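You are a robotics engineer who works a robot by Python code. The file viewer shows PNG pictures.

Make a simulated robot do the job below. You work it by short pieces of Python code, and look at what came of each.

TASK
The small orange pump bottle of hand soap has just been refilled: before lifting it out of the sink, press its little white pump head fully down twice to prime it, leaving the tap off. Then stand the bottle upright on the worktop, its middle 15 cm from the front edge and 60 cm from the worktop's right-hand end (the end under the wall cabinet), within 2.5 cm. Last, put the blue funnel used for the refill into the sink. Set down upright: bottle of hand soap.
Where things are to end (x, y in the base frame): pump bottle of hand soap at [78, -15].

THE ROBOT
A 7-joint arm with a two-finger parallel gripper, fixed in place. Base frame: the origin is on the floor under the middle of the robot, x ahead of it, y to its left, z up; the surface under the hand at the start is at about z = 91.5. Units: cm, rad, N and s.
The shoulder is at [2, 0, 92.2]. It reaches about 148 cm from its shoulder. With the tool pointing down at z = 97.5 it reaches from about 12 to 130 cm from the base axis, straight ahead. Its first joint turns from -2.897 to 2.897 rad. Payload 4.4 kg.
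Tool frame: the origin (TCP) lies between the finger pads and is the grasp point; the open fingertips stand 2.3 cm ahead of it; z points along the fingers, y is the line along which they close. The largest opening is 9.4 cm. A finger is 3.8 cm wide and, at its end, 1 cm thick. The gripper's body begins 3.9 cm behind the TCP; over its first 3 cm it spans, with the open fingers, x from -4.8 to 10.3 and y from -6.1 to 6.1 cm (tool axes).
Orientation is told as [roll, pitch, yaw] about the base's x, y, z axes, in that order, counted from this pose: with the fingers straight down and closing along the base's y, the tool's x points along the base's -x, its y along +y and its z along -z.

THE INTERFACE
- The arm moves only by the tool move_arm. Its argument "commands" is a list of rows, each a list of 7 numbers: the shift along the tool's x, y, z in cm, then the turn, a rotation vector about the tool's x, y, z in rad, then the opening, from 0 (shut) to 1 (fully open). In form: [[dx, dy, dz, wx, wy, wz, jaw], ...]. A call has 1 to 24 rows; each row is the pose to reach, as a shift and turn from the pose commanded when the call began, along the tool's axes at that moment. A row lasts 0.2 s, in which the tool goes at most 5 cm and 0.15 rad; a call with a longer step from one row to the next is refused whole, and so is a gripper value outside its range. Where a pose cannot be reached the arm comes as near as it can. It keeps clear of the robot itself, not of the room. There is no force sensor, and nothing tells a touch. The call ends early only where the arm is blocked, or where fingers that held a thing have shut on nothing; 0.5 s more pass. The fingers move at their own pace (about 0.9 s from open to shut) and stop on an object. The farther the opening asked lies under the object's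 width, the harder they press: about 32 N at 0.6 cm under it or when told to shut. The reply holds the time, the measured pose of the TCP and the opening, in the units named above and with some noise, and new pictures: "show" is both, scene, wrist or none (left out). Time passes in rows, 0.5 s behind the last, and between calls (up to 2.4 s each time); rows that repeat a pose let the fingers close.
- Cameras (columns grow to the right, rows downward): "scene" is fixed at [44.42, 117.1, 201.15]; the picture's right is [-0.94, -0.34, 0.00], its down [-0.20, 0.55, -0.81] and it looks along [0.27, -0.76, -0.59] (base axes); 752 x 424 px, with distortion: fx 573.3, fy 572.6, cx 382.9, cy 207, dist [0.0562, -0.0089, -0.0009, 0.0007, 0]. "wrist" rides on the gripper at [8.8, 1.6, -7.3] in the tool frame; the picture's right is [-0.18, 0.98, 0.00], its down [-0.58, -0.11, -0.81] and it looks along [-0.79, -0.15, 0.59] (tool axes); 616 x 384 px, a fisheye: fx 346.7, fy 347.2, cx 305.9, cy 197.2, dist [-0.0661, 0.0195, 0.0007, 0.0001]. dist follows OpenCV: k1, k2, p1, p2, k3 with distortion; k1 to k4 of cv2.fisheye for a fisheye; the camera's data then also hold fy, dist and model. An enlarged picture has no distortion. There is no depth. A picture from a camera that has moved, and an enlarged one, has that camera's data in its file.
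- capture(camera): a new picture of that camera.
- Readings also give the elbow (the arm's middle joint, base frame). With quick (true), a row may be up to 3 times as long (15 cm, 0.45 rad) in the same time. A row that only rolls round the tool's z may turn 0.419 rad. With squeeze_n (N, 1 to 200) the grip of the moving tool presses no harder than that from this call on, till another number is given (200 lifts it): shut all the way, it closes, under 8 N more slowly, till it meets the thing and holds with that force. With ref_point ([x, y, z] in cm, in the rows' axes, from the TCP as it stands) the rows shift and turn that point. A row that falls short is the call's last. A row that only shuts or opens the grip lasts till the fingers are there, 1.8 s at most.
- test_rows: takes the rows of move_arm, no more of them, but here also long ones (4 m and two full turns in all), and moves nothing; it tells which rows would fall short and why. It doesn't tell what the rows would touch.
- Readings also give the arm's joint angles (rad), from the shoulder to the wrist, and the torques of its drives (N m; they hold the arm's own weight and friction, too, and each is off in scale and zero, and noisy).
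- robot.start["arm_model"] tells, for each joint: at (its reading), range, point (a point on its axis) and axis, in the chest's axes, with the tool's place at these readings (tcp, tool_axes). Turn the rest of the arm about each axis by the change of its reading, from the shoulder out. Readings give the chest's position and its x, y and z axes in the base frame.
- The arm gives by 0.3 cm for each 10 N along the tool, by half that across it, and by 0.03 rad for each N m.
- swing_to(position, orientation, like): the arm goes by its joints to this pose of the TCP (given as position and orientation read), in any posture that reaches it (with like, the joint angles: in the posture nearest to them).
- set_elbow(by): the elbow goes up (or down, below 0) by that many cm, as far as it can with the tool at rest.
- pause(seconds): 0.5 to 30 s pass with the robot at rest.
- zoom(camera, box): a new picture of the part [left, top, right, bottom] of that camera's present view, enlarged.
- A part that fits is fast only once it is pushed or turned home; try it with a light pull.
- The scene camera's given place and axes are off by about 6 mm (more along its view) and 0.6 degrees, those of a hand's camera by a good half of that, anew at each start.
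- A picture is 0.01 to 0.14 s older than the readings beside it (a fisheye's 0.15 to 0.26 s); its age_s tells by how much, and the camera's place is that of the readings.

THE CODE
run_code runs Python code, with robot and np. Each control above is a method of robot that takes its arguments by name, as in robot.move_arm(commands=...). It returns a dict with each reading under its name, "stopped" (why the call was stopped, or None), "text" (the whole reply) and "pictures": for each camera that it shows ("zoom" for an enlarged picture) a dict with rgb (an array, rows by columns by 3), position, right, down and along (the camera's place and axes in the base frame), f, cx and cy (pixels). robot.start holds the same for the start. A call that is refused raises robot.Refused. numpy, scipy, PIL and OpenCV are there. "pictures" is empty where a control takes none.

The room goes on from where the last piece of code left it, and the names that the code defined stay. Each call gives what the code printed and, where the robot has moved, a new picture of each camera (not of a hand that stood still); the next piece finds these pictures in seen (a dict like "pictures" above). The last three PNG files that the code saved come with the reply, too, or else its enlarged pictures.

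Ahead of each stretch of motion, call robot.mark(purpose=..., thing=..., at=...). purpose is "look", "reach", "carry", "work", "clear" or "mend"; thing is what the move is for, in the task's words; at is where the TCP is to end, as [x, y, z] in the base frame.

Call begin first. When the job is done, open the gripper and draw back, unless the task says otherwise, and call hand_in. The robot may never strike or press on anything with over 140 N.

Request:
begin()

```text
The code runs in /workdir/runs/start0.
time_s: 0.0
position: [75.75, 7.6, 118.79]
orientation: [0.0, 0.001, -0.001]
width: 9.39
joint angles: [-0.103, 0.035, 0.236, 1.716, 0.0, 1.154, 0.103]
joint torques: [5.07, -40.94, -37.31, -26.32, 0.18, -0.67, -0.14]
elbow: [16.72, 1.7, 157.25]
chest position: [0.0, -0.07, 92.19]
chest axes: [[1.0, 0.0, 0.0], [0.0, 1.0, 0.0], [0.0, 0.0, 1.0]]
at 0 s; pictures: scene, wrist
```

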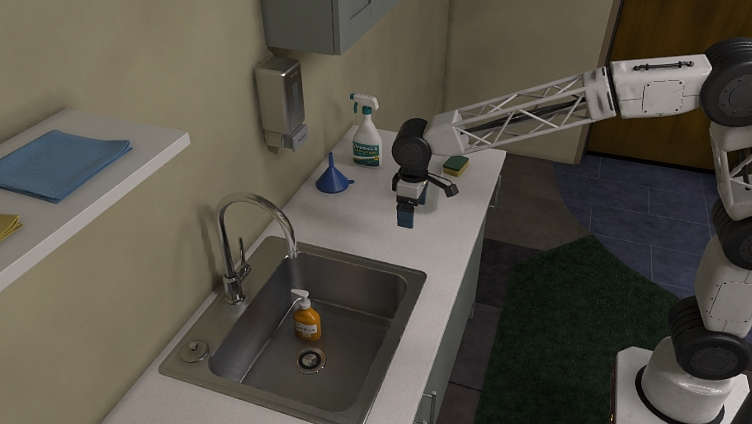

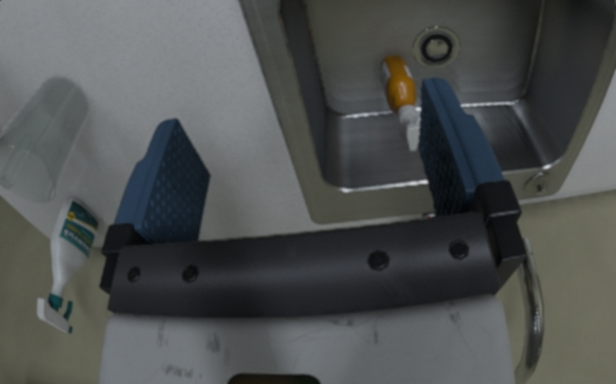

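```python
print(robot.start.keys())
print(robot.start['arm_model'])
for k,v in robot.start['pictures'].items():
    print(k,{a:(b if a!='rgb' else b.shape) for a,b in v.items()})
z1=robot.zoom(camera='scene',box=[260,265,360,365])
z2=robot.zoom(camera='scene',box=[300,80,520,240])
z3=robot.zoom(camera='wrist',box=[340,30,480,170])
print(z1['text'])
print({a:(b if a!='rgb' else b.shape) for a,b in z1['pictures']['zoom'].items()})
```

```text
dict_keys(['stopped', 'text', 'time_s', 'position', 'orientation', 'width', 'joint angles', 'joint torques', 'elbow', 'chest position', 'chest axes', 'pictures', 'arm_model'])
{'at': [-0.10332, 0.03578, 0.23649, 1.71531, -0.00017, 1.15384, 0.10332], 'range': [[-2.86234, 2.86234], [-1.46608, 2.05949], [-0.45379, 1.65806], [0.03491, 2.56563], [-2.86234, 2.86234], [-2.00713, 2.00713], [-3.00197, 3.00197]], 'point': [[2.0, 0.0, -22.19], [2.0, 0.0, 0.0], [3.2, 0.12, 33.78], [16.93, 1.55, 65.02], [37.06, 3.63, 61.41], [75.66, 7.63, 44.24], [75.66, 7.63, 37.24]], 'axis': [[0.0, 0.0, -1.0], [-0.1031, 0.9947, 0.0], [-0.1031, 0.9947, 0.0], [-0.1031, 0.9947, 0.0], [0.9096, 0.0943, -0.4047], [-0.1031, 0.9947, -0.0001], [0.0004, -0.0001, -1.0]], 'slides': [False, False, False, False, False, False, False], 'tcp': [75.66, 7.63, 26.54], 'tool_axes': [[-1.0, -0.0001, -0.0004], [-0.0001, 1.0, -0.0001], [0.0004, -0.0001, -1.0]]}
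scene {'position': array([ 44.42, 117.1 , 201.15]), 'right': array([-0.9418, -0.3363,  0.    ]), 'down': array([-0.1976,  0.5536, -0.809 ]), 'along': array([ 0.272 , -0.7619, -0.5878]), 'f': 573.3, 'cx': 382.9, 'cy': 207.0, 'fy': 572.6, 'dist': array([ 0.0562, -0.0089, -0.0009,  0.0007,  0.    ]), 'model': 'radial', 'age_s': 0.099, 'rgb': (424, 752, 3)}
wrist {'position': array([ 67.03,   9.48, 125.97]), 'right': array([ 1.851e-01,  9.827e-01, -4.000e-04]), 'down': array([ 0.5819, -0.1093,  0.8058]), 'along': array([ 0.7918, -0.1494, -0.5921]), 'f': 346.7, 'cx': 305.9, 'cy': 197.2, 'fy': 347.2, 'dist': array([-0.0661,  0.0195,  0.0007,  0.0001]), 'model': 'fisheye', 'age_s': 0.24, 'rgb': (384, 616, 3)}
4.22 times; it has an f, cx and cy of its own
{'position': array([ 44.42, 117.1 , 201.15]), 'right': array([-0.9418, -0.3363,  0.    ]), 'down': array([-0.1976,  0.5536, -0.809 ]), 'along': array([ 0.272 , -0.7619, -0.5878]), 'f': 2418.3, 'cx': 682.6, 'cy': -244.6, 'age_s': 0.099, 'rgb': (421, 752, 3)}
at 0 s; pictures: 002_zoom.png, 003_zoom.png, 004_zoom.png
```

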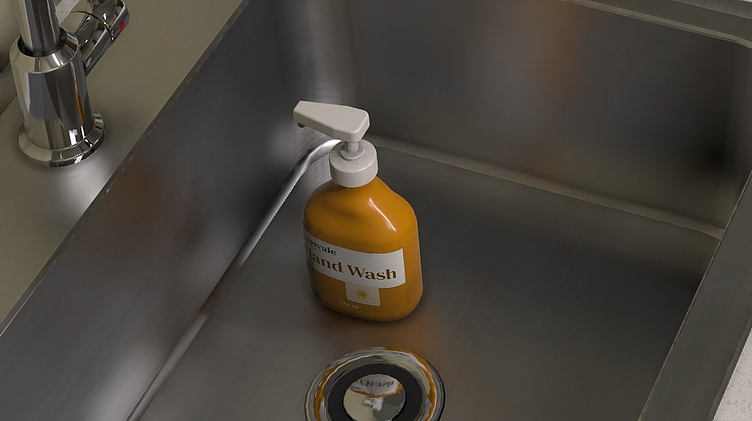

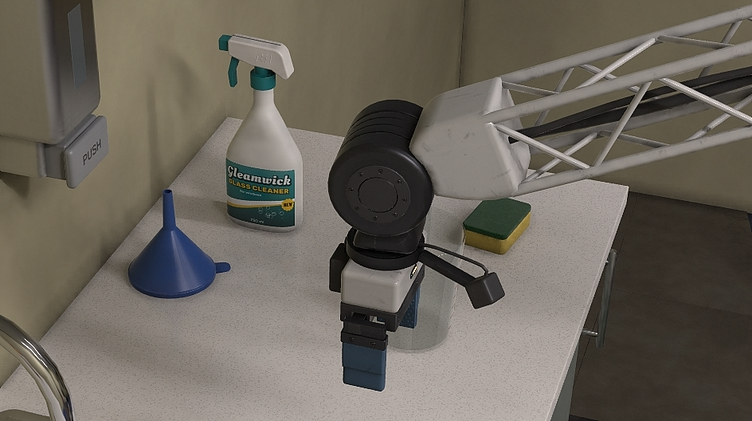

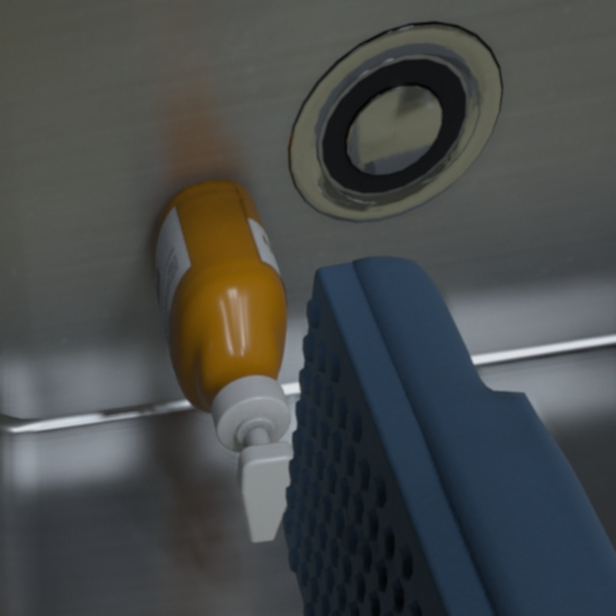

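```python
import cv2
from PIL import Image, ImageDraw
from scipy.spatial.transform import Rotation as Rot
np.set_printoptions(precision=3,suppress=True)
def ray(p,u,v):
    f=p['f'];fy=p.get('fy',f)
    K=np.array([[f,0,p['cx']],[0,fy,p['cy']],[0,0,1.]])
    pt=np.array([[[u,v]]],float)
    m=p.get('model')
    if m=='fisheye': x,y=cv2.fisheye.undistortPoints(pt,K,np.array(p['dist'],float))[0,0]
    elif m: x,y=cv2.undistortPoints(pt,K,np.array(p['dist'],float))[0,0]
    else: x,y=(u-p['cx'])/f,(v-p['cy'])/fy
    d=x*np.array(p['right'])+y*np.array(p['down'])+np.array(p['along'])
    return np.array(p['position'],float),d/np.linalg.norm(d)
def onz(p,u,v,z):
    o,d=ray(p,u,v);return o+d*(z-o[2])/d[2]
def tri(*obs):
    A=np.zeros((3,3));b=np.zeros(3);R=[]
    for p,u,v in obs:
        o,d=ray(p,u,v);M=np.eye(3)-np.outer(d,d);A+=M;b+=M@o;R.append((o,M))
    X=np.linalg.solve(A,b)
    return X,[round(float(np.linalg.norm(M@(X-o))),2) for o,M in R]
def proj(p,X):
    X=np.atleast_2d(np.array(X,float))-p['position']
    c=np.stack([X@p['right'],X@p['down'],X@p['along']],1)
    f=p['f'];fy=p.get('fy',f)
    K=np.array([[f,0,p['cx']],[0,fy,p['cy']],[0,0,1.]])
    m=p.get('model')
    if m=='fisheye': uv=cv2.fisheye.projectPoints(c[:,None,:],np.zeros(3),np.zeros(3),K,np.array(p['dist'],float))[0][:,0]
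    else: uv=cv2.projectPoints(c,np.zeros(3),np.zeros(3),K,np.array(p['dist'],float) if m else np.zeros(5))[0][:,0]
    return uv
S0=robot.start['pictures']['scene'];W0=robot.start['pictures']['wrist']
Z1,Z2,Z3=[z['pictures']['zoom'] for z in (z1,z2,z3)]
print({a:(b if a!='rgb' else b.shape) for a,b in Z3.items()})
print('drain',tri((Z1,374,397),(Z3,394,130)))
print('nozzle tip',tri((Z1,297,105),(Z3,263,541)))
print('collar top',tri((Z1,352,155),(Z3,255,430)))
print('sink corner',tri((S0,268,236),(W0,314,225)))
def zm(cam,box): return robot.zoom(camera=cam,box=box)['pictures']['zoom']
Z4=zm('scene',[280,280,330,320])
Z5=zm('wrist',[0,50,160,230])
Z6=zm('wrist',[10,180,150,350])
```

```text
{'position': array([ 67.03,   9.48, 125.97]), 'right': array([ 0.185,  0.983, -0.   ]), 'down': array([ 0.582, -0.109,  0.806]), 'along': array([ 0.792, -0.149, -0.592]), 'f': 1164.5, 'cx': -115.7, 'cy': 704.2, 'age_s': 0.24, 'rgb': (616, 616, 3)}
drain (array([97.797, 26.898, 74.472]), [0.24, 0.24])
nozzle tip (array([105.939,  18.751,  90.618]), [0.2, 0.2])
collar top (array([102.315,  18.783,  87.46 ]), [0.1, 0.1])
sink corner (array([123.246,   0.413,  90.934]), [0.13, 0.13])
at 0 s; pictures: 005_zoom.png, 006_zoom.png, 007_zoom.png
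```

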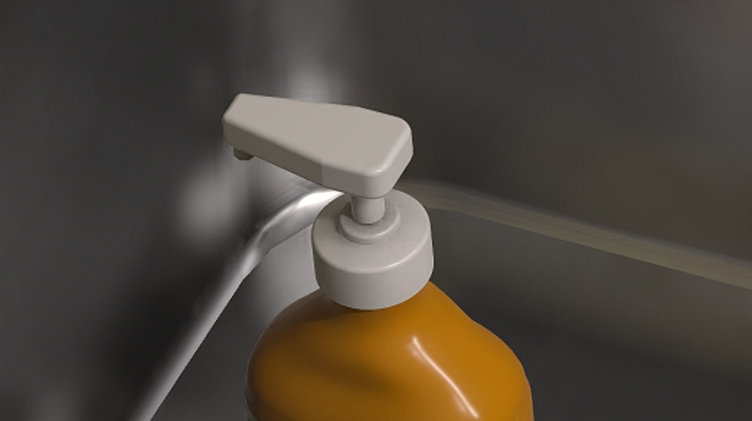

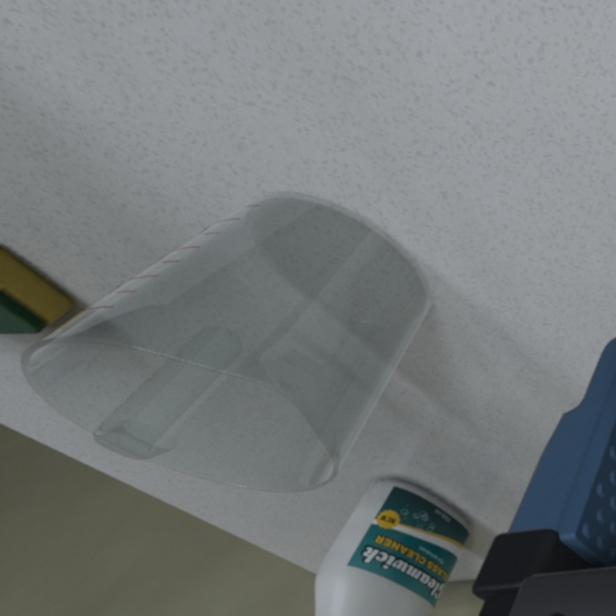

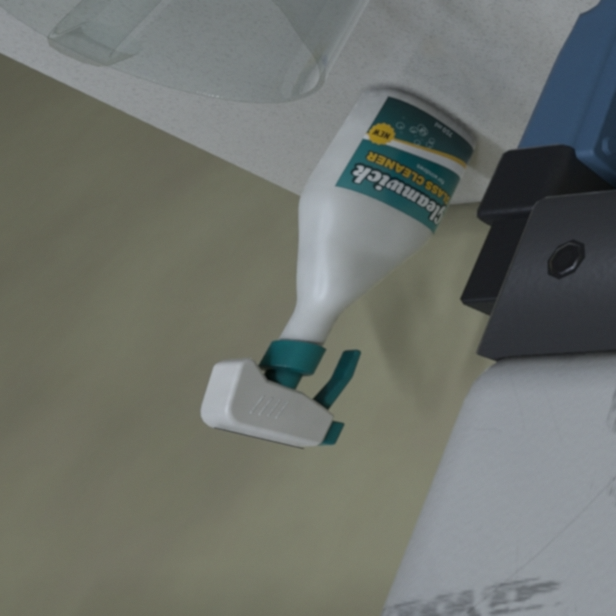

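```python
zt=91.5
for n,(u,v) in dict(front_right=(628,186),back_right=(228,118),front2=(551,419),jugbase_near=(417,351),jugR=(448,337),funnel_L=(128,271),funnel_R=(216,272),funnel_near=(171,298),tab=(229,267),spray=(263,231)).items():
    print(n,onz(Z2,u,v,zt))
for n,(u,v) in dict(front3=(413,423),s1=(426,272),s2=(268,236),s3=(158,370),tapbase=(235,297)).items():
    print(n,onz(S0,u,v,zt))
for u,v in [(255,205),(290,193),(350,212),(410,255),(432,300)]: print('jug',onz(Z5,u,v,zt))
Z7=zm('scene',[300,140,370,200])
Z8=zm('scene',[200,180,330,310])
Z9=zm('scene',[240,0,420,200])
```

```text
front_right [ 63.789 -74.268  91.5  ]
back_right [125.279 -74.135  91.5  ]
front2 [ 63.008 -18.804  91.5  ]
jugbase_near [ 81.125 -26.194  91.5  ]
jugR [ 78.337 -30.256  91.5  ]
funnel_L [121.698 -30.344  91.5  ]
funnel_R [110.749 -34.003  91.5  ]
funnel_near [113.88  -26.532  91.5  ]
tab [109.59  -35.676  91.5  ]
spray [108.555 -45.481  91.5  ]
front3 [62.756 46.698 91.5  ]
s1 [73.28   0.222 91.5  ]
s2 [122.972   0.84   91.5  ]
s3 [122.63   53.181  91.5  ]
tapbase [118.551  26.734  91.5  ]
jug [ 78.747 -31.436  91.5  ]
jug [ 78.523 -28.641  91.5  ]
jug [ 80.18 -26.21  91.5 ]
jug [ 83.376 -25.017  91.5  ]
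jug [ 86.673 -26.378  91.5  ]
at 0 s; pictures: 008_zoom.png, 009_zoom.png, 010_zoom.png
```

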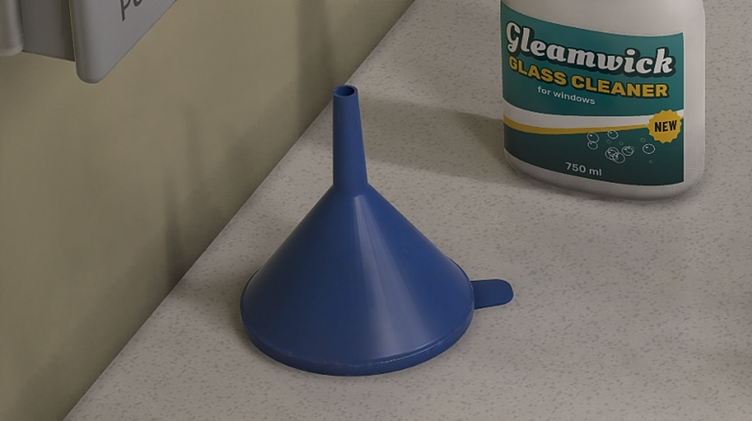

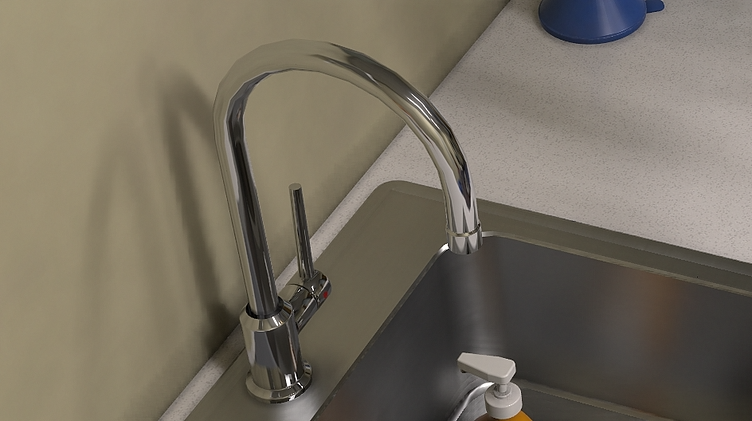

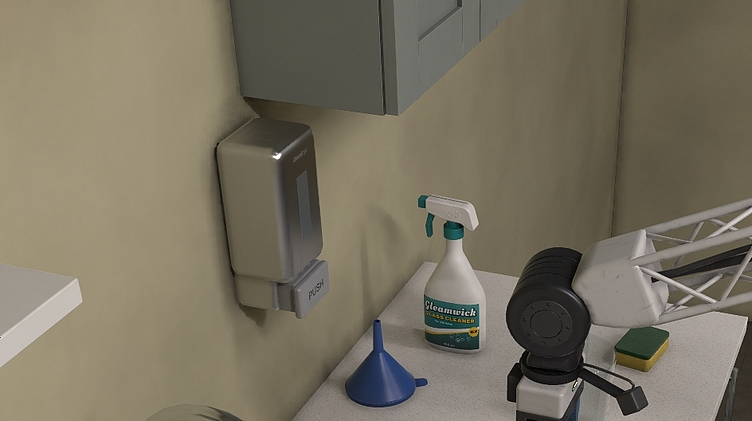

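```python
def onp(p,u,v,ax,val):
    o,d=ray(p,u,v);return o+d*(val-o[ax])/d[ax]
for n,(u,v) in dict(base=(279,385),top_body=(268,318),riser=(228,120),top=(300,55),arc=(400,95),arc2=(455,175),tip=(465,245)).items():
    X=onp(Z8,u,v,1,26.8);print(n,X,proj(W0,X))
print('lever',onp(Z8,295,186,0,118.5),onp(Z8,310,285,0,118.5))
print('disp wall top',onp(Z9,217,145,0,125),'bottom',onp(Z9,238,305,0,125))
print('cab wall bottom',onp(Z9,243,96,0,125))
for u,v in [(241,305),(260,345),(300,368),(350,376),(410,366),(455,342),(474,310)]: print('fun',onz(Z7,u,v,91.5))
Z10=zm('wrist',[440,150,616,384])
Z11=zm('scene',[380,100,500,240])
```

```text
base [118.676  26.8    90.702] [[450.671 195.784]]
top_body [118.365  26.8    98.352] [[460.643 230.629]]
riser [118.221  26.8   118.341] [[483.141 342.872]]
top [110.862  26.8   125.956] [[505.965 385.339]]
arc [103.123  26.8   124.36 ] [[528.448 364.689]]
arc2 [ 99.491  26.8   118.169] [[531.941 302.465]]
tip [ 99.369  26.8   111.617] [[517.915 246.646]]
lever [118.5    20.08  106.842] [118.5    20.551  96.556]
disp wall top [125.     -7.713 141.059] bottom [125.     -7.453 118.189]
cab wall bottom [125.    -15.262 144.73 ]
fun [121.586 -30.209  91.5  ]
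fun [119.231 -27.337  91.5  ]
fun [116.59  -26.193  91.5  ]
fun [114.052 -26.381  91.5  ]
fun [111.675 -28.128  91.5  ]
fun [110.426 -30.756  91.5  ]
fun [110.623 -33.654  91.5  ]
at 0 s; pictures: 011_zoom.png, 012_zoom.png
```

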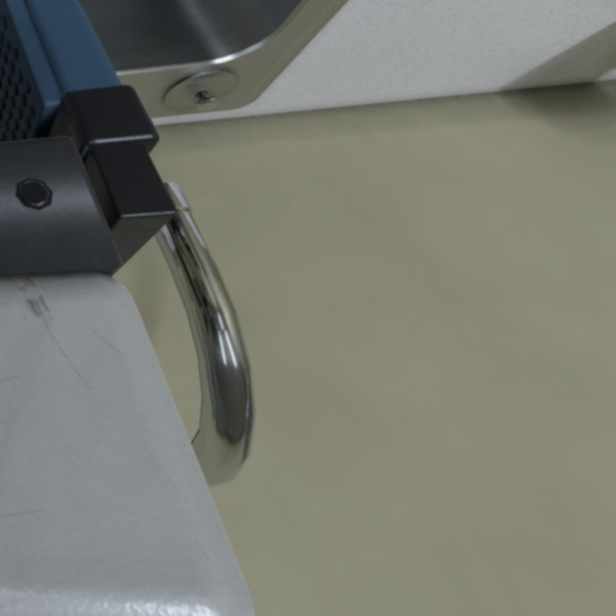

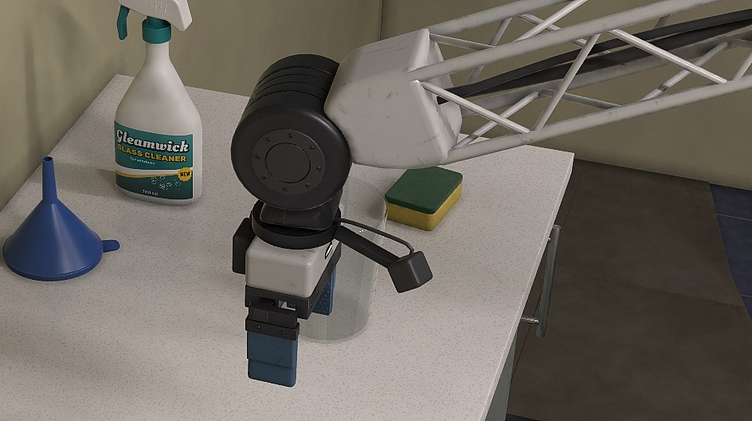

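```python
j6=np.array([75.75,7.6,136.5]);ax=np.array([-0.1031,0.9947,0])
for w in (3,4,5,6): print(w,proj(Z11,j6+w*ax))
print('finger tip',proj(Z11,[[75.75+1.9,7.6+5.7,116.49],[75.75-1.9,7.6+5.7,116.49]]))
for n,(u,v) in dict(tipL=(248,379),tipR=(296,387),bodyL=(246,284),bodyR=(309,297),bodyTL=(248,258)).items(): print(n,onp(Z11,u,v,1,13.3))
for n,(u,v) in dict(boxT=(234,235),boxB=(233,270)).items(): print(n,onp(Z11,u,v,1,9.3))
for n,(u,v) in dict(L=(231,150),R=(347,170)).items(): print(n,onp(Z11,u,v,1,11.5))
r=robot.test_rows(commands=[[-25,11,37,0,-0.7,0,1]])
print(r)
Z12=zm('scene',[285,305,335,350])
Z13=zm('wrist',[370,45,430,115])
Z14=zm('wrist',[380,95,440,160])
```

```text
3 [[294.032 148.368]]
4 [[291.358 155.058]]
5 [[288.651 161.831]]
6 [[285.91 168.69]]
finger tip [[249.947 376.947]
 [295.359 386.825]]
tipL [ 77.802  13.3   116.243]
tipR [ 73.788  13.3   116.49 ]
bodyL [ 78.107  13.3   125.434]
bodyR [ 73.042  13.3   125.411]
bodyTL [ 77.982  13.3   127.874]
boxT [ 80.466   9.3   126.959]
boxB [ 80.515   9.3   123.617]
L [ 80.045  11.5   135.961]
R [ 71.082  11.5   136.039]
{'stopped': None, 'text': 'every row is in reach', 'every row is in reach': '', 'pictures': {}}
at 0 s; pictures: scene, wrist, 014_zoom.png, 015_zoom.png, 016_zoom.png
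```

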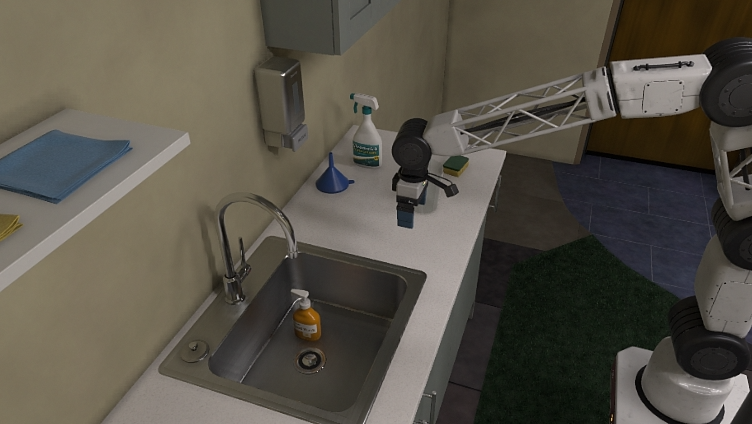

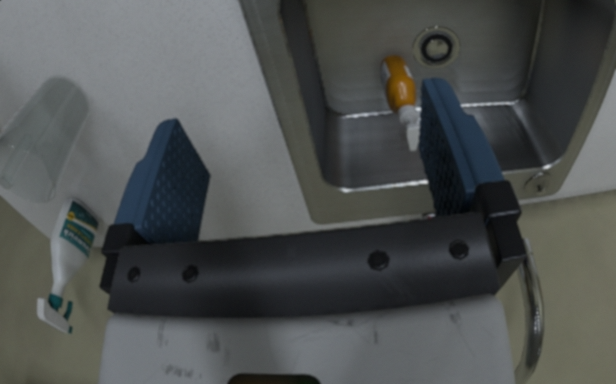

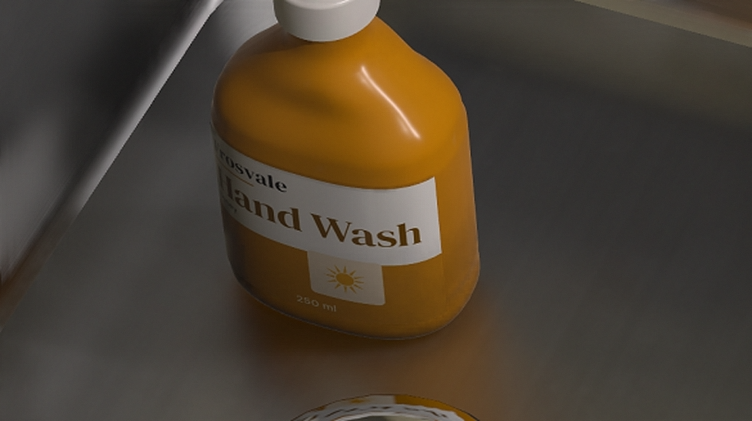

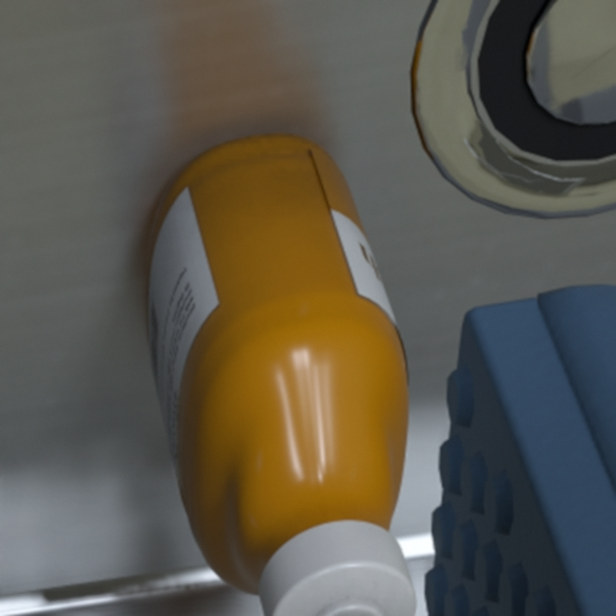

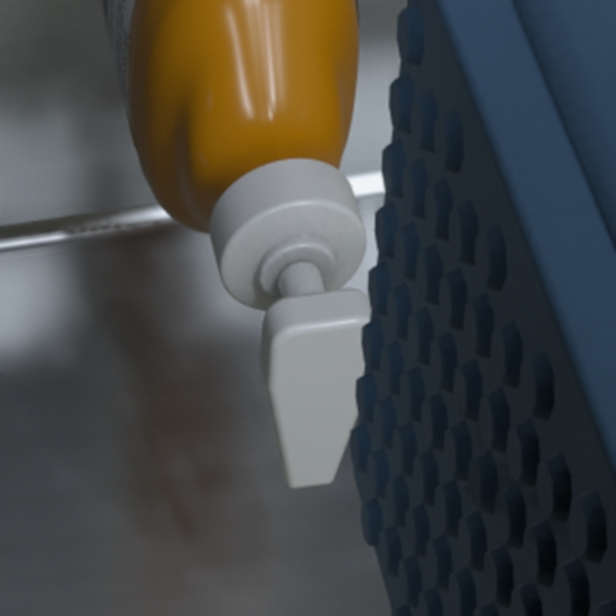

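```python
for n,a,b in [('tip-',(239,94),(289,488)),('tip+',(223,117),(333,484)),('rear-',(412,121),(272,330)),('rear+',(380,178),(372,317)),('kink-',(358,106),(272,388)),('collar',(371,229),(294,253)),('stembase',(369,214),(298,274))]:
    print(n,tri((Z4,*a),(Z14,*b)))
for n,(u,v) in dict(head_top=(323,162),head_bot=(324,184)).items(): print(n,onp(Z4,u,v,1,20.0))
for n,(u,v) in dict(cL=(312,235),cR=(430,225)).items(): print(n,onz(Z4,u,v,87.4))
for u,v in [(230,272),(260,305),(320,329),(400,339),(445,325),(478,280)]: print('base',onz(Z12,u,v,74.7))
for u,v in [(155,205),(190,160),(250,136),(310,140),(340,175)]: print('baseW',onz(Z13,u,v,74.7))
print('label corner top',tri((Z12,435,177),(Z13,358,295)),'bot',tri((Z12,441,252),(Z13,331,210)))
print(onz(Z13,219,304,81.6),onz(Z13,188,186,76))
AM=robot.start['arm_model']
def fk(q):
    T=np.eye(4);P=[]
    for i in range(7):
        p=np.array(AM['point'][i]);a=np.array(AM['axis'][i]);a/=np.linalg.norm(a)
        P.append((T@np.r_[p,1])[:3])
        R=Rot.from_rotvec(a*(q[i]-AM['at'][i])).as_matrix();M=np.eye(4);M[:3,:3]=R;M[:3,3]=p-R@p;T=T@M
    P.append((T@np.r_[AM['tcp'],1])[:3])
    return np.array(P)+[0,-0.07,92.19],T[:3,:3]@np.array(AM['tool_axes']).T
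print(fk(AM['at']))
```

```text
tip- (array([105.984,  18.281,  90.556]), [0.2, 0.2])
tip+ (array([105.975,  19.21 ,  90.598]), [0.19, 0.19])
rear- (array([101.282,  17.653,  90.529]), [0.23, 0.23])
rear+ (array([101.284,  19.658,  90.438]), [0.15, 0.15])
kink- (array([102.801,  17.721,  90.64 ]), [0.22, 0.22])
collar (array([102.21 ,  18.736,  87.318]), [0.23, 0.23])
stembase (array([102.25 ,  18.725,  87.885]), [0.19, 0.19])
head_top [102.783  20.     90.999]
head_bot [102.831  20.     90.195]
cL [103.766  19.342  87.4  ]
cR [101.017  17.975  87.4  ]
base [105.966  20.203  74.7  ]
base [104.512  21.075  74.7  ]
base [102.376  21.313  74.7  ]
base [99.926 20.852 74.7  ]
base [98.876 19.897 74.7  ]
base [98.677 17.939 74.7  ]
baseW [99.598 16.517 74.7  ]
baseW [98.59  17.327 74.7  ]
baseW [98.244 18.697 74.7  ]
baseW [98.604 20.08  74.7  ]
baseW [99.631 20.827 74.7  ]
label corner top (array([98.588, 19.939, 81.206]), [0.15, 0.15]) bot (array([98.603, 19.954, 77.936]), [0.17, 0.17])
[97.804 16.929 81.6  ] [98.431 17.091 76.   ]
(array([[  2.  ,  -0.07,  70.  ],
       [  2.  ,  -0.07,  92.19],
       [  3.2 ,   0.05, 125.97],
       [ 16.93,   1.48, 157.21],
       [ 37.06,   3.56, 153.6 ],
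       [ 75.66,   7.56, 136.43],
       [ 75.66,   7.56, 129.43],
       [ 75.66,   7.56, 118.73]]), array([[-1., -0.,  0.],
       [-0.,  1., -0.],
       [-0., -0., -1.]]))
at 0 s; pictures: none, as the robot has not moved
```

```python
R0=np.array([[-1.,0,0],[0,1,0],[0,0,-1]])
def ori(theta,psi,roll=0):  # degrees: lean (fingers forward), yaw
    return Rot.from_euler('xyz',[roll,-theta,psi],degrees=True).as_matrix()@R0
def meas(r): return np.array(r['position']),Rot.from_euler('xyz',r['orientation']).as_matrix()@R0
CMD=dict(p=np.array([75.72,7.6,118.77]),R=R0.copy(),j=1.0)
def rows_of(poses):
    out=[]
    for p,R,j in poses:
        out.append([float(x) for x in np.r_[CMD['R'].T@(np.array(p)-CMD['p']),Rot.from_matrix(CMD['R'].T@R).as_rotvec(),min(1,max(0,j))]])
    return out
def run(poses,show='none',**kw):
    r=robot.move_arm(commands=rows_of(poses),show=show,**kw)
    p,R,j=poses[-1];CMD.update(p=np.array(p,float),R=R,j=j)
    print('stopped',r['stopped'],'cmd',CMD['p'],'pos',r['position'],'ori',r['orientation'],'w',r['width'],'\n q',r['joint angles'],'\n tau',r['joint torques'])
    if r['stopped']: print(r['text'])
    return r
def path(ctrl,R1=None,j1=None,vmax=4.2,n=None,rspan=(0,1),jspan=(0,1)):
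    # Bezier through control points, eased
    from math import comb
    P=np.array([CMD['p']]+[np.array(c,float) for c in ctrl]);m=len(P)-1
    t=np.linspace(0,1,600);C=sum(comb(m,i)*((1-t)**(m-i)*t**i)[:,None]*P[i] for i in range(m+1))
    s=np.r_[0,np.cumsum(np.linalg.norm(np.diff(C,axis=0),axis=1))];L=s[-1]
    R1=CMD['R'] if R1 is None else R1;j1=CMD['j'] if j1 is None else j1
    rv=Rot.from_matrix(R1@CMD['R'].T).as_rotvec()
    if n is None: n=int(max(3,np.ceil(1.5*L/vmax),np.ceil(1.5*np.linalg.norm(rv)/(rspan[1]-rspan[0])/0.13)))
    out=[]
    for k in range(1,n+1):
        u=k/n;e=3*u*u-2*u**3
        p=np.array([np.interp(e*L,s,C[:,i]) for i in range(3)])
        a=np.clip((e-rspan[0])/(rspan[1]-rspan[0]),0,1);b=np.clip((u-jspan[0])/(jspan[1]-jspan[0]),0,1)
        out.append((p,Rot.from_rotvec(rv*a).as_matrix()@CMD['R'],CMD['j']+(j1-CMD['j'])*b))
    return out
Rp=ori(25,7)
head=np.array([102.3,18.7,90.6])
corner=np.array([1.7,0,2.3])
tcp_touch=head-Rp@corner
hover=tcp_touch+[0,0,2.5]
print(tcp_touch,Rp)
ps=path([[92,14.5,106],hover],Rp,0.0,rspan=(0,0.9),jspan=(0.1,0.7))
print(len(ps),robot.test_rows(commands=rows_of(ps))['text'])
robot.mark(purpose='reach',thing='white pump head of the hand soap bottle',at=[float(x) for x in hover])
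r=run(ps)
rh=r
A1=zm('scene',[265,235,345,315])
A2=zm('wrist',[210,20,410,180])
A3=zm('scene',[220,170,400,340])
```

```text
[102.864  18.769  93.403] [[-0.9   -0.122  0.419]
 [-0.11   0.993  0.052]
 [-0.423  0.    -0.906]]
14 every row is in reach
stopped None cmd [102.864  18.769  95.903] pos [102.81, 18.72, 96.01] ori [0.007, -0.434, 0.117] w 0.0 
 q [-0.188, 0.431, 0.34, 1.408, -0.049, 0.531, 0.108] 
 tau [5.45, -67.13, -45.27, -24.19, 0.04, -1.03, -0.26]
at 3 s; pictures: scene, wrist, 020_zoom.png, 021_zoom.png, 022_zoom.png
```

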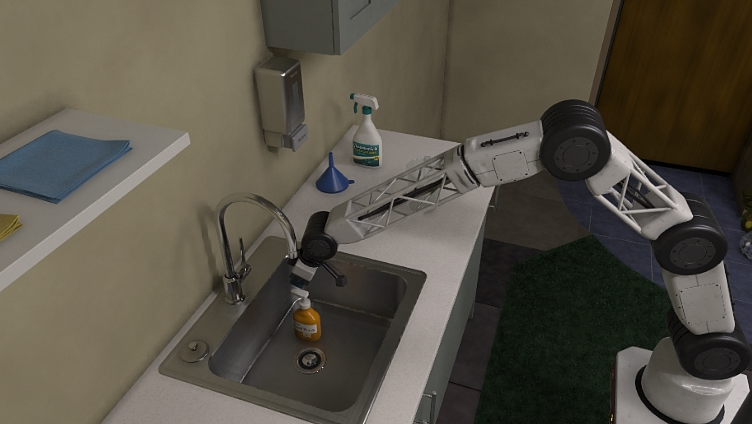

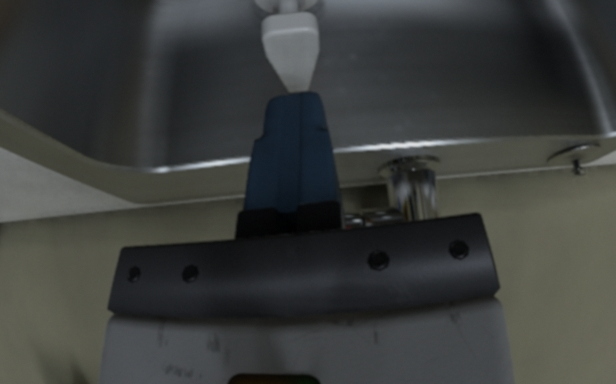

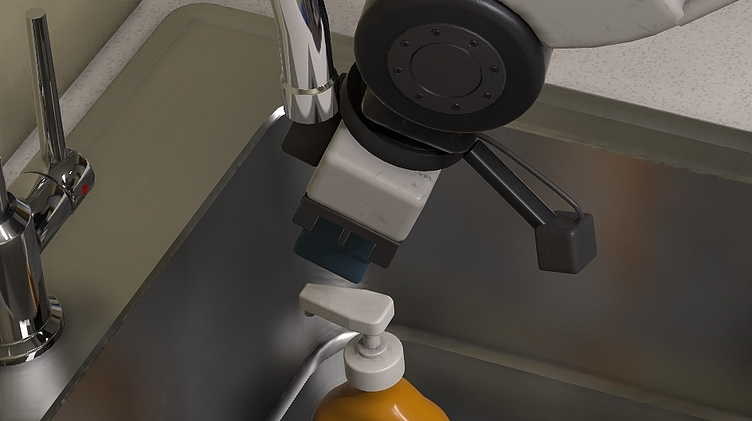

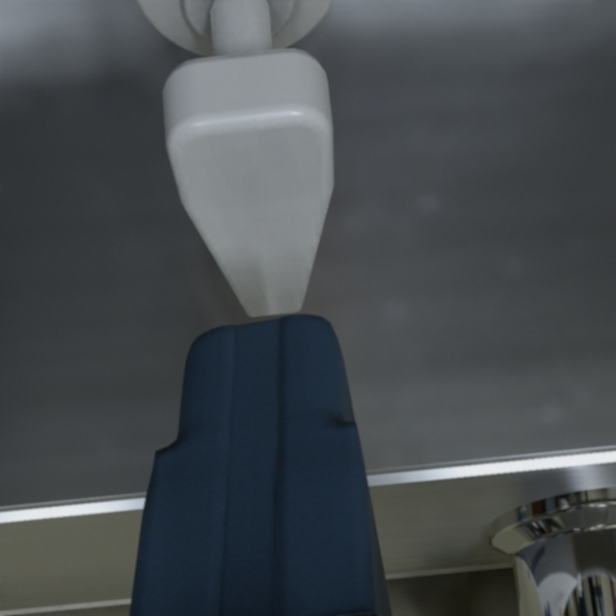

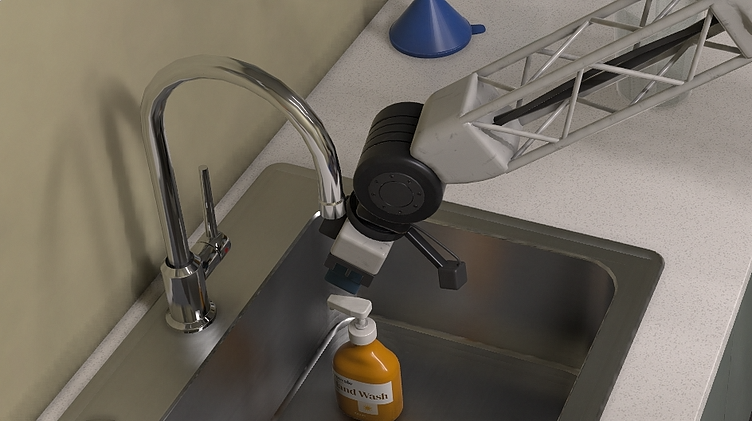

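```python
for n,a,b in [('tip-',(239,94),(249,317)),('tip+',(223,117),(301,312)),('rear-',(412,121),(166,130)),('rear+',(380,178),(332,114)),('kink-',(358,106),(182,204)),('kink+',(323,162),(333,190))]:
    print(n,tri((Z4,*a),(A2,*b)))
print('finger corner +y',tri((A1,359,284),(A2,331,315)))
p,R=meas(rh)
print('model corner',p+R@[1.9,1.0,2.3],p+R@[1.9,0,2.3],proj(A2,[p+R@[1.9,1,2.3],p+R@[1.9,-1,2.3],p+R@[1.9,0,2.3]]),proj(A1,[p+R@[1.9,1,2.3],p+R@[-1.9,1,2.3]]))
print(proj(A2,[[102.25,18.7,z] for z in (88,89,90.6,93.1)]))
print(proj(A1,[[102.25,18.7,z] for z in (88,89,90.6,93.1)]))
A4=zm('scene',[280,272,330,312])
```

```text
tip- (array([105.982,  18.437,  90.823]), [0.08, 0.08])
tip+ (array([105.987,  19.33 ,  90.823]), [0.08, 0.08])
rear- (array([101.248,  17.908,  90.942]), [0.07, 0.07])
rear+ (array([101.211,  19.937,  90.911]), [0.01, 0.01])
kink- (array([102.845,  17.819,  90.829]), [0.1, 0.1])
kink+ (array([102.82 ,  19.916,  90.836]), [0.05, 0.05])
finger corner +y (array([102.19 ,  19.653,  93.085]), [0.11, 0.11])
model corner [101.937  19.64   93.131] [102.057  18.648  93.124] [[325.76  316.534]
 [167.655 341.762]
 [245.663 329.314]] [[364.078 286.601]
 [296.965 253.06 ]]
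[[223.149  -5.912]
 [228.279  56.312]
 [236.851 160.313]
 [251.231 334.756]]
[[374.71  344.557]
 [373.17  330.815]
 [370.682 308.613]
 [366.734 273.379]]
at 3 s; pictures: 024_zoom.png
```

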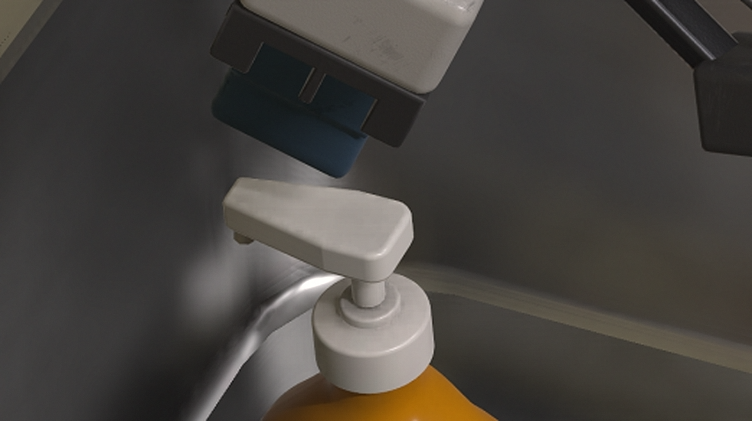

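```python
def force(r,r0):
    # vertical force estimate from joints 2..4
    P,_=fk(r['joint angles']);d=np.array(r['joint torques'])-np.array(r0['joint torques'])
    return [round(d[i]/(np.linalg.norm((P[7]-P[i])[:2])/100),1) for i in (1,2,3)]
bottom=hover+[0.05,0.2,-4.4]
robot.mark(purpose='work',thing='white pump head of the hand soap bottle',at=[float(x) for x in bottom])
r=run(path([hover+[0.05,0.2,-1],hover+[0.05,0.2,-2],bottom],n=7))
print(force(r,rh))
B1=zm('scene',[280,280,330,320])
B2=zm('wrist',[210,20,410,180])
```

```text
stopped None cmd [102.914  18.969  91.503] pos [102.88, 18.94, 92.43] ori [0.007, -0.434, 0.117] w 0.0 
 q [-0.19, 0.45, 0.36, 1.41, -0.056, 0.489, 0.115] 
 tau [6.49, -46.61, -29.9, -13.22, 0.04, -0.06, -0.18]
[np.float64(20.0), np.float64(17.5), np.float64(18.3)]
at 5 s; pictures: scene, wrist, 026_zoom.png, 027_zoom.png
```

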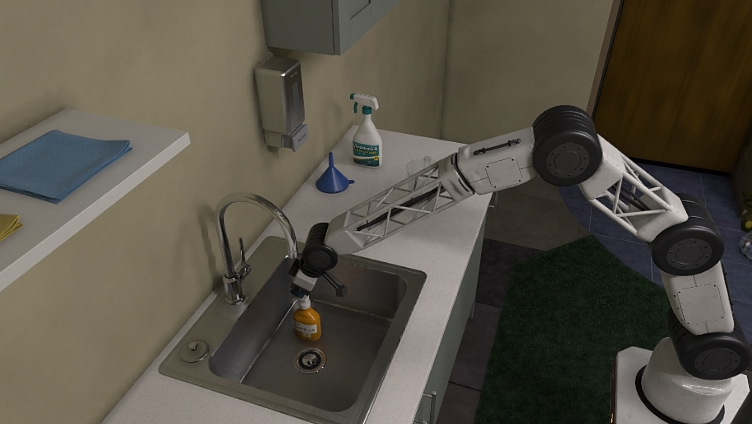

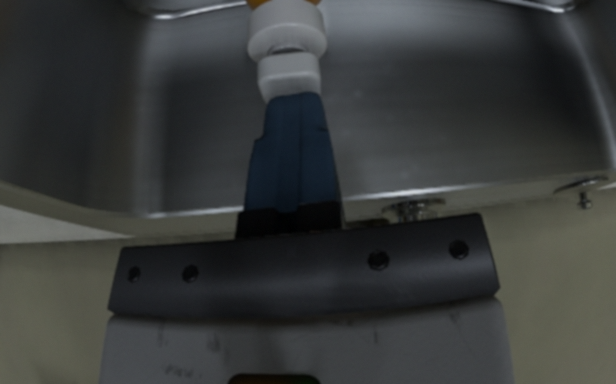

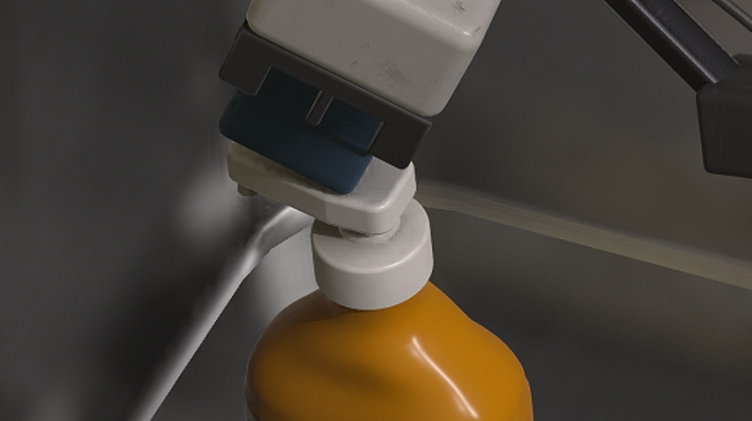

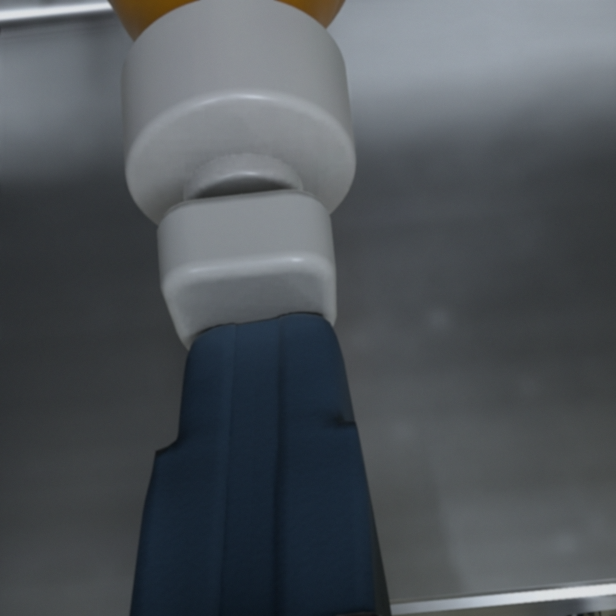

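```python
print('head underside',onp(B2,245,193,0,101.2),'boss top',onp(B2,240,174,0,101.55),'head top',onp(B2,247,264,0,101.2),'collar top',onp(B2,236,96,0,100.8))
print('before',onp(A2,240,52,0,101.2),onp(A2,247,119,0,101.2))
bottom=bottom+[0,0,-0.7]
robot.mark(purpose='work',thing='white pump head of the hand soap bottle',at=[float(x) for x in bottom])
r=run(path([bottom],n=2))
print(force(r,rh))
B3=zm('scene',[280,280,330,320])
B4=zm('wrist',[210,20,410,180])
```

```text
head underside [101.2    18.815  88.375] boss top [101.55   18.755  87.851] head top [101.2    18.772  89.297] collar top [100.8    18.821  87.4  ]
before [101.2    18.904  89.935] [101.2    18.919  90.876]
stopped None cmd [102.914  18.969  90.803] pos [102.87, 18.98, 92.42] ori [-0.003, -0.438, 0.12] w 0.0 
 q [-0.192, 0.45, 0.361, 1.41, -0.072, 0.485, 0.129] 
 tau [6.77, -32.5, -18.01, -7.13, 0.61, 0.52, -0.36]
[np.float64(33.7), np.float64(31.0), np.float64(28.4)]
at 6 s; pictures: scene, wrist, 030_zoom.png, 031_zoom.png
```

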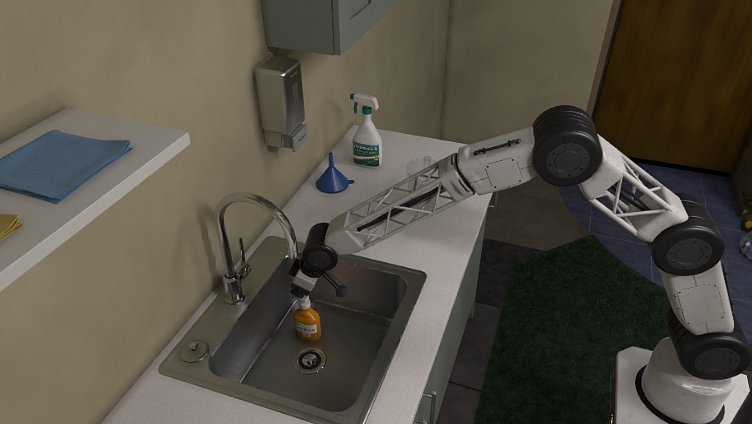

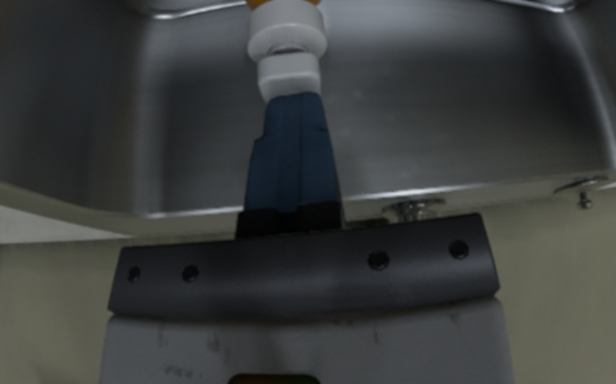

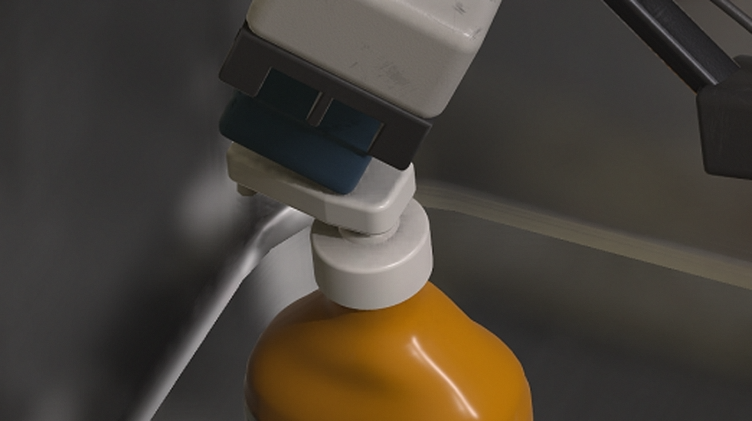

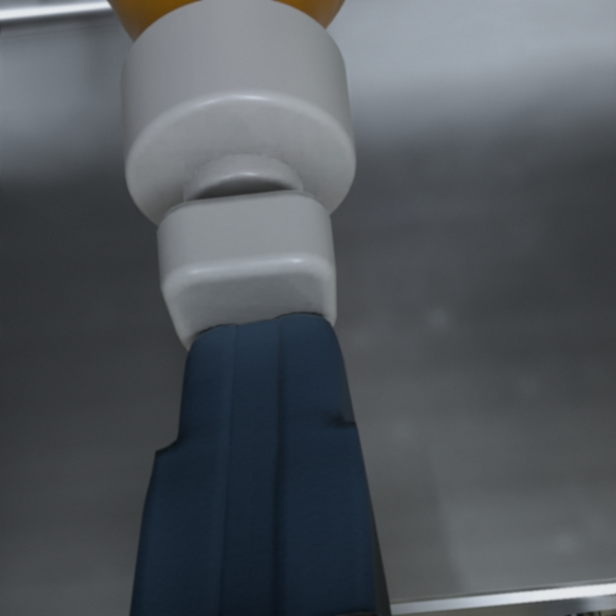

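```python
up=np.array([bottom[0],bottom[1],94.9])
robot.mark(purpose='work',thing='white pump head of the hand soap bottle',at=[float(x) for x in up])
r=run(path([up],n=4))
print(force(r,rh))
B5=zm('scene',[280,280,330,320])
B6=zm('wrist',[210,20,410,180])
```

```text
stopped None cmd [102.914  18.969  94.9  ] pos [102.9, 18.93, 94.95] ori [-0.004, -0.436, 0.122] w 0.0 
 q [-0.192, 0.435, 0.351, 1.407, -0.07, 0.515, 0.126] 
 tau [5.73, -65.66, -46.07, -23.84, 0.21, -1.0, -0.12]
[np.float64(1.4), np.float64(-0.9), np.float64(0.6)]
at 7 s; pictures: scene, wrist, 034_zoom.png, 035_zoom.png
```

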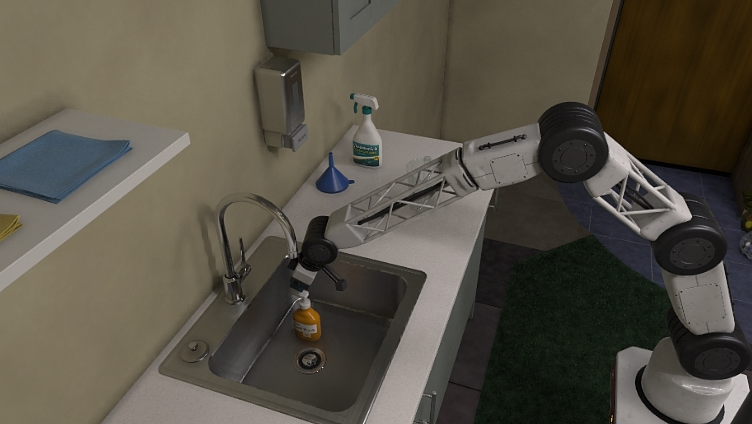

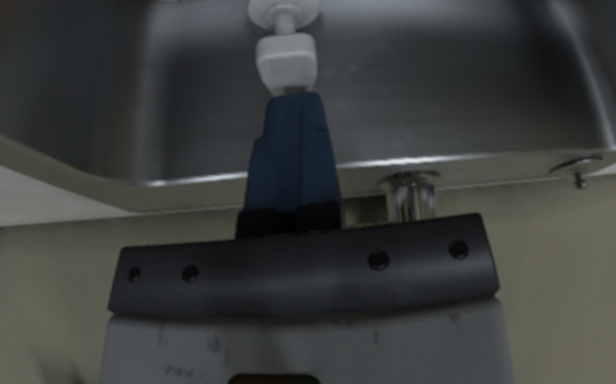

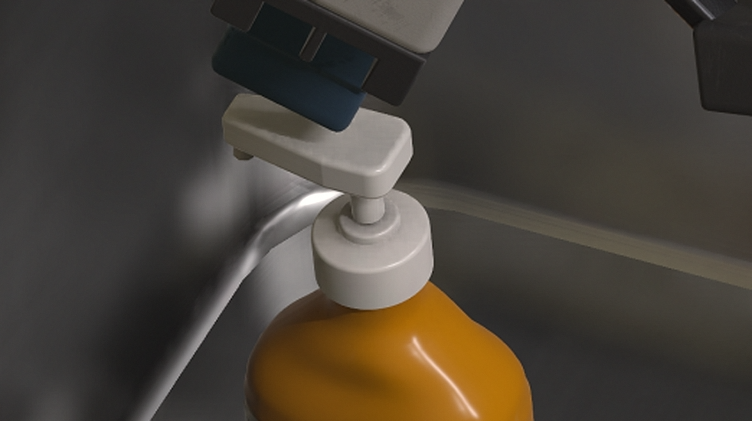

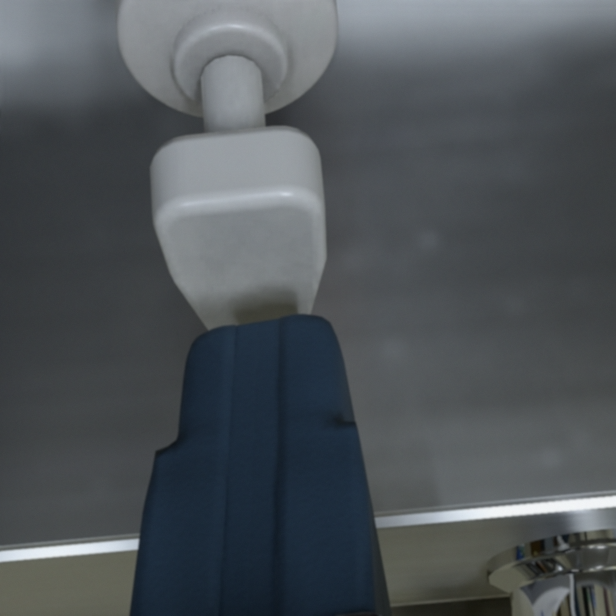

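```python
b2=np.array([bottom[0],bottom[1],91.0])
robot.mark(purpose='work',thing='white pump head of the hand soap bottle',at=[float(x) for x in b2])
r=run(path([b2],n=6))
print(force(r,rh))
B7=zm('scene',[280,280,330,320])
B8=zm('wrist',[210,0,370,128])
print('collar bottom', onp(Z4,370,309,1,20.3),'collar top edge',onp(Z4,368,270,1,20.3))
```

```text
stopped None cmd [102.914  18.969  91.   ] pos [102.81, 18.96, 92.53] ori [-0.003, -0.439, 0.12] w 0.0 
 q [-0.192, 0.447, 0.365, 1.408, -0.073, 0.485, 0.131] 
 tau [5.18, -36.19, -20.41, -9.02, -0.03, 0.71, -0.09]
[np.float64(30.1), np.float64(28.2), np.float64(25.2)]
collar bottom [101.721  20.3    86.306] collar top edge [101.648  20.3    87.766]
at 9 s; pictures: scene, wrist, 038_zoom.png, 039_zoom.png
```

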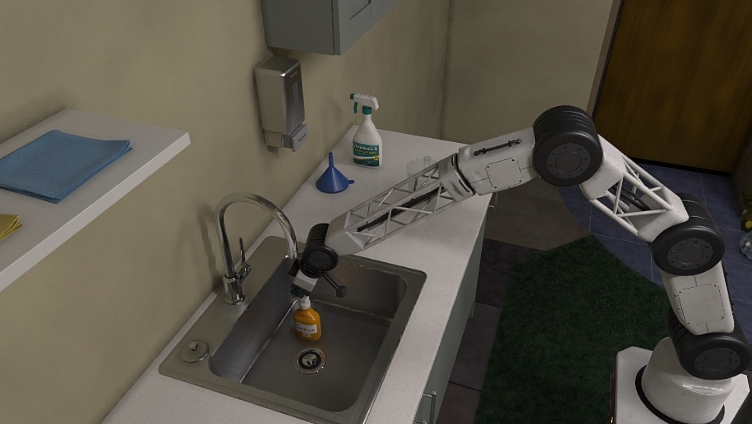

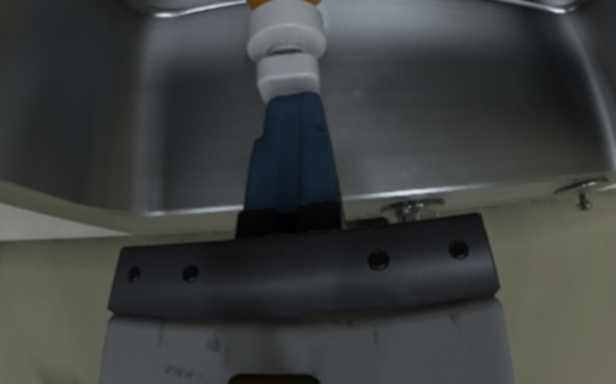

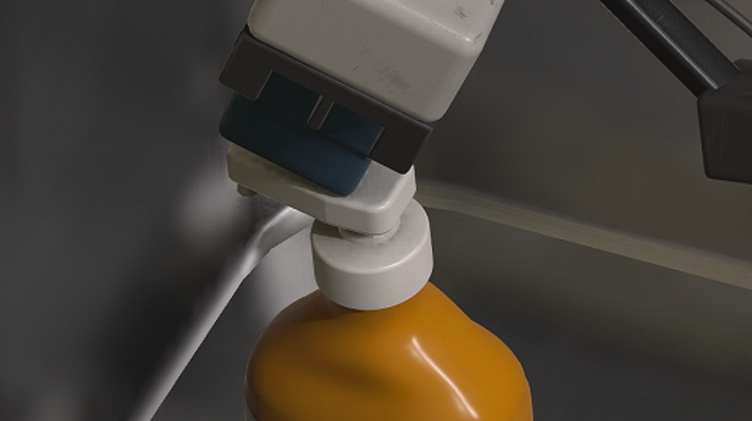

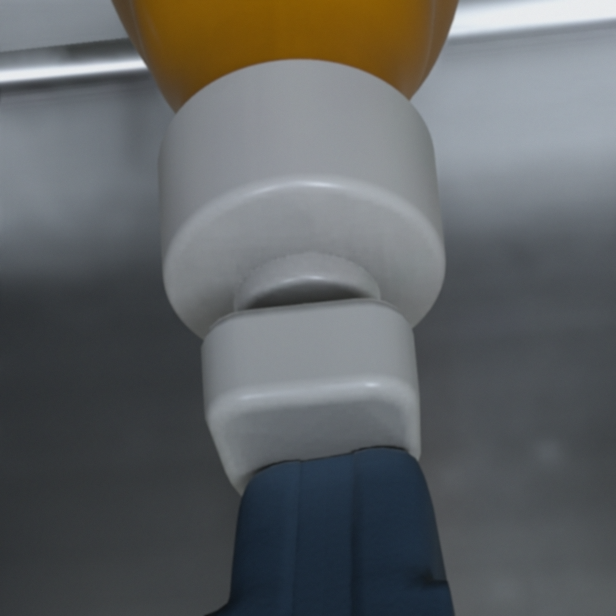

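```python
print('collar bottom',onp(B8,300,60,0,100.75),'top',onp(B8,300,184,0,100.8))
g=np.array([102.2,18.85,88.2])
robot.mark(purpose='reach',thing='pump bottle of hand soap',at=[float(x) for x in g])
r=run(path([[102.9,18.97,94.5],[102.5,18.9,95.2]],j1=0.62,n=5,jspan=(0.6,1)))
if r['width']>4.5 and not r['stopped']:
    r=run(path([g],n=6))
    print(force(r,rh))
C1=zm('scene',[275,275,345,345])
C2=zm('wrist',[170,40,450,240])
```

```text
collar bottom [100.75   19.118  86.234] top [100.8    19.033  87.528]
stopped None cmd [102.5  18.9  95.2] pos [102.48, 19.02, 95.35] ori [-0.007, -0.438, 0.119] w 5.83 
 q [-0.192, 0.424, 0.356, 1.412, -0.072, 0.515, 0.127] 
 tau [5.12, -67.18, -46.17, -25.55, -0.14, -1.23, -0.09]
stopped None cmd [102.2   18.85  88.2 ] pos [102.2, 18.83, 88.21] ori [-0.007, -0.438, 0.119] w 5.83 
 q [-0.192, 0.461, 0.396, 1.421, -0.084, 0.431, 0.14] 
 tau [7.04, -68.99, -46.13, -24.85, -0.01, -1.19, -0.13]
[np.float64(-1.8), np.float64(-1.0), np.float64(-1.1)]
at 12 s; pictures: scene, wrist, 043_zoom.png, 044_zoom.png
```

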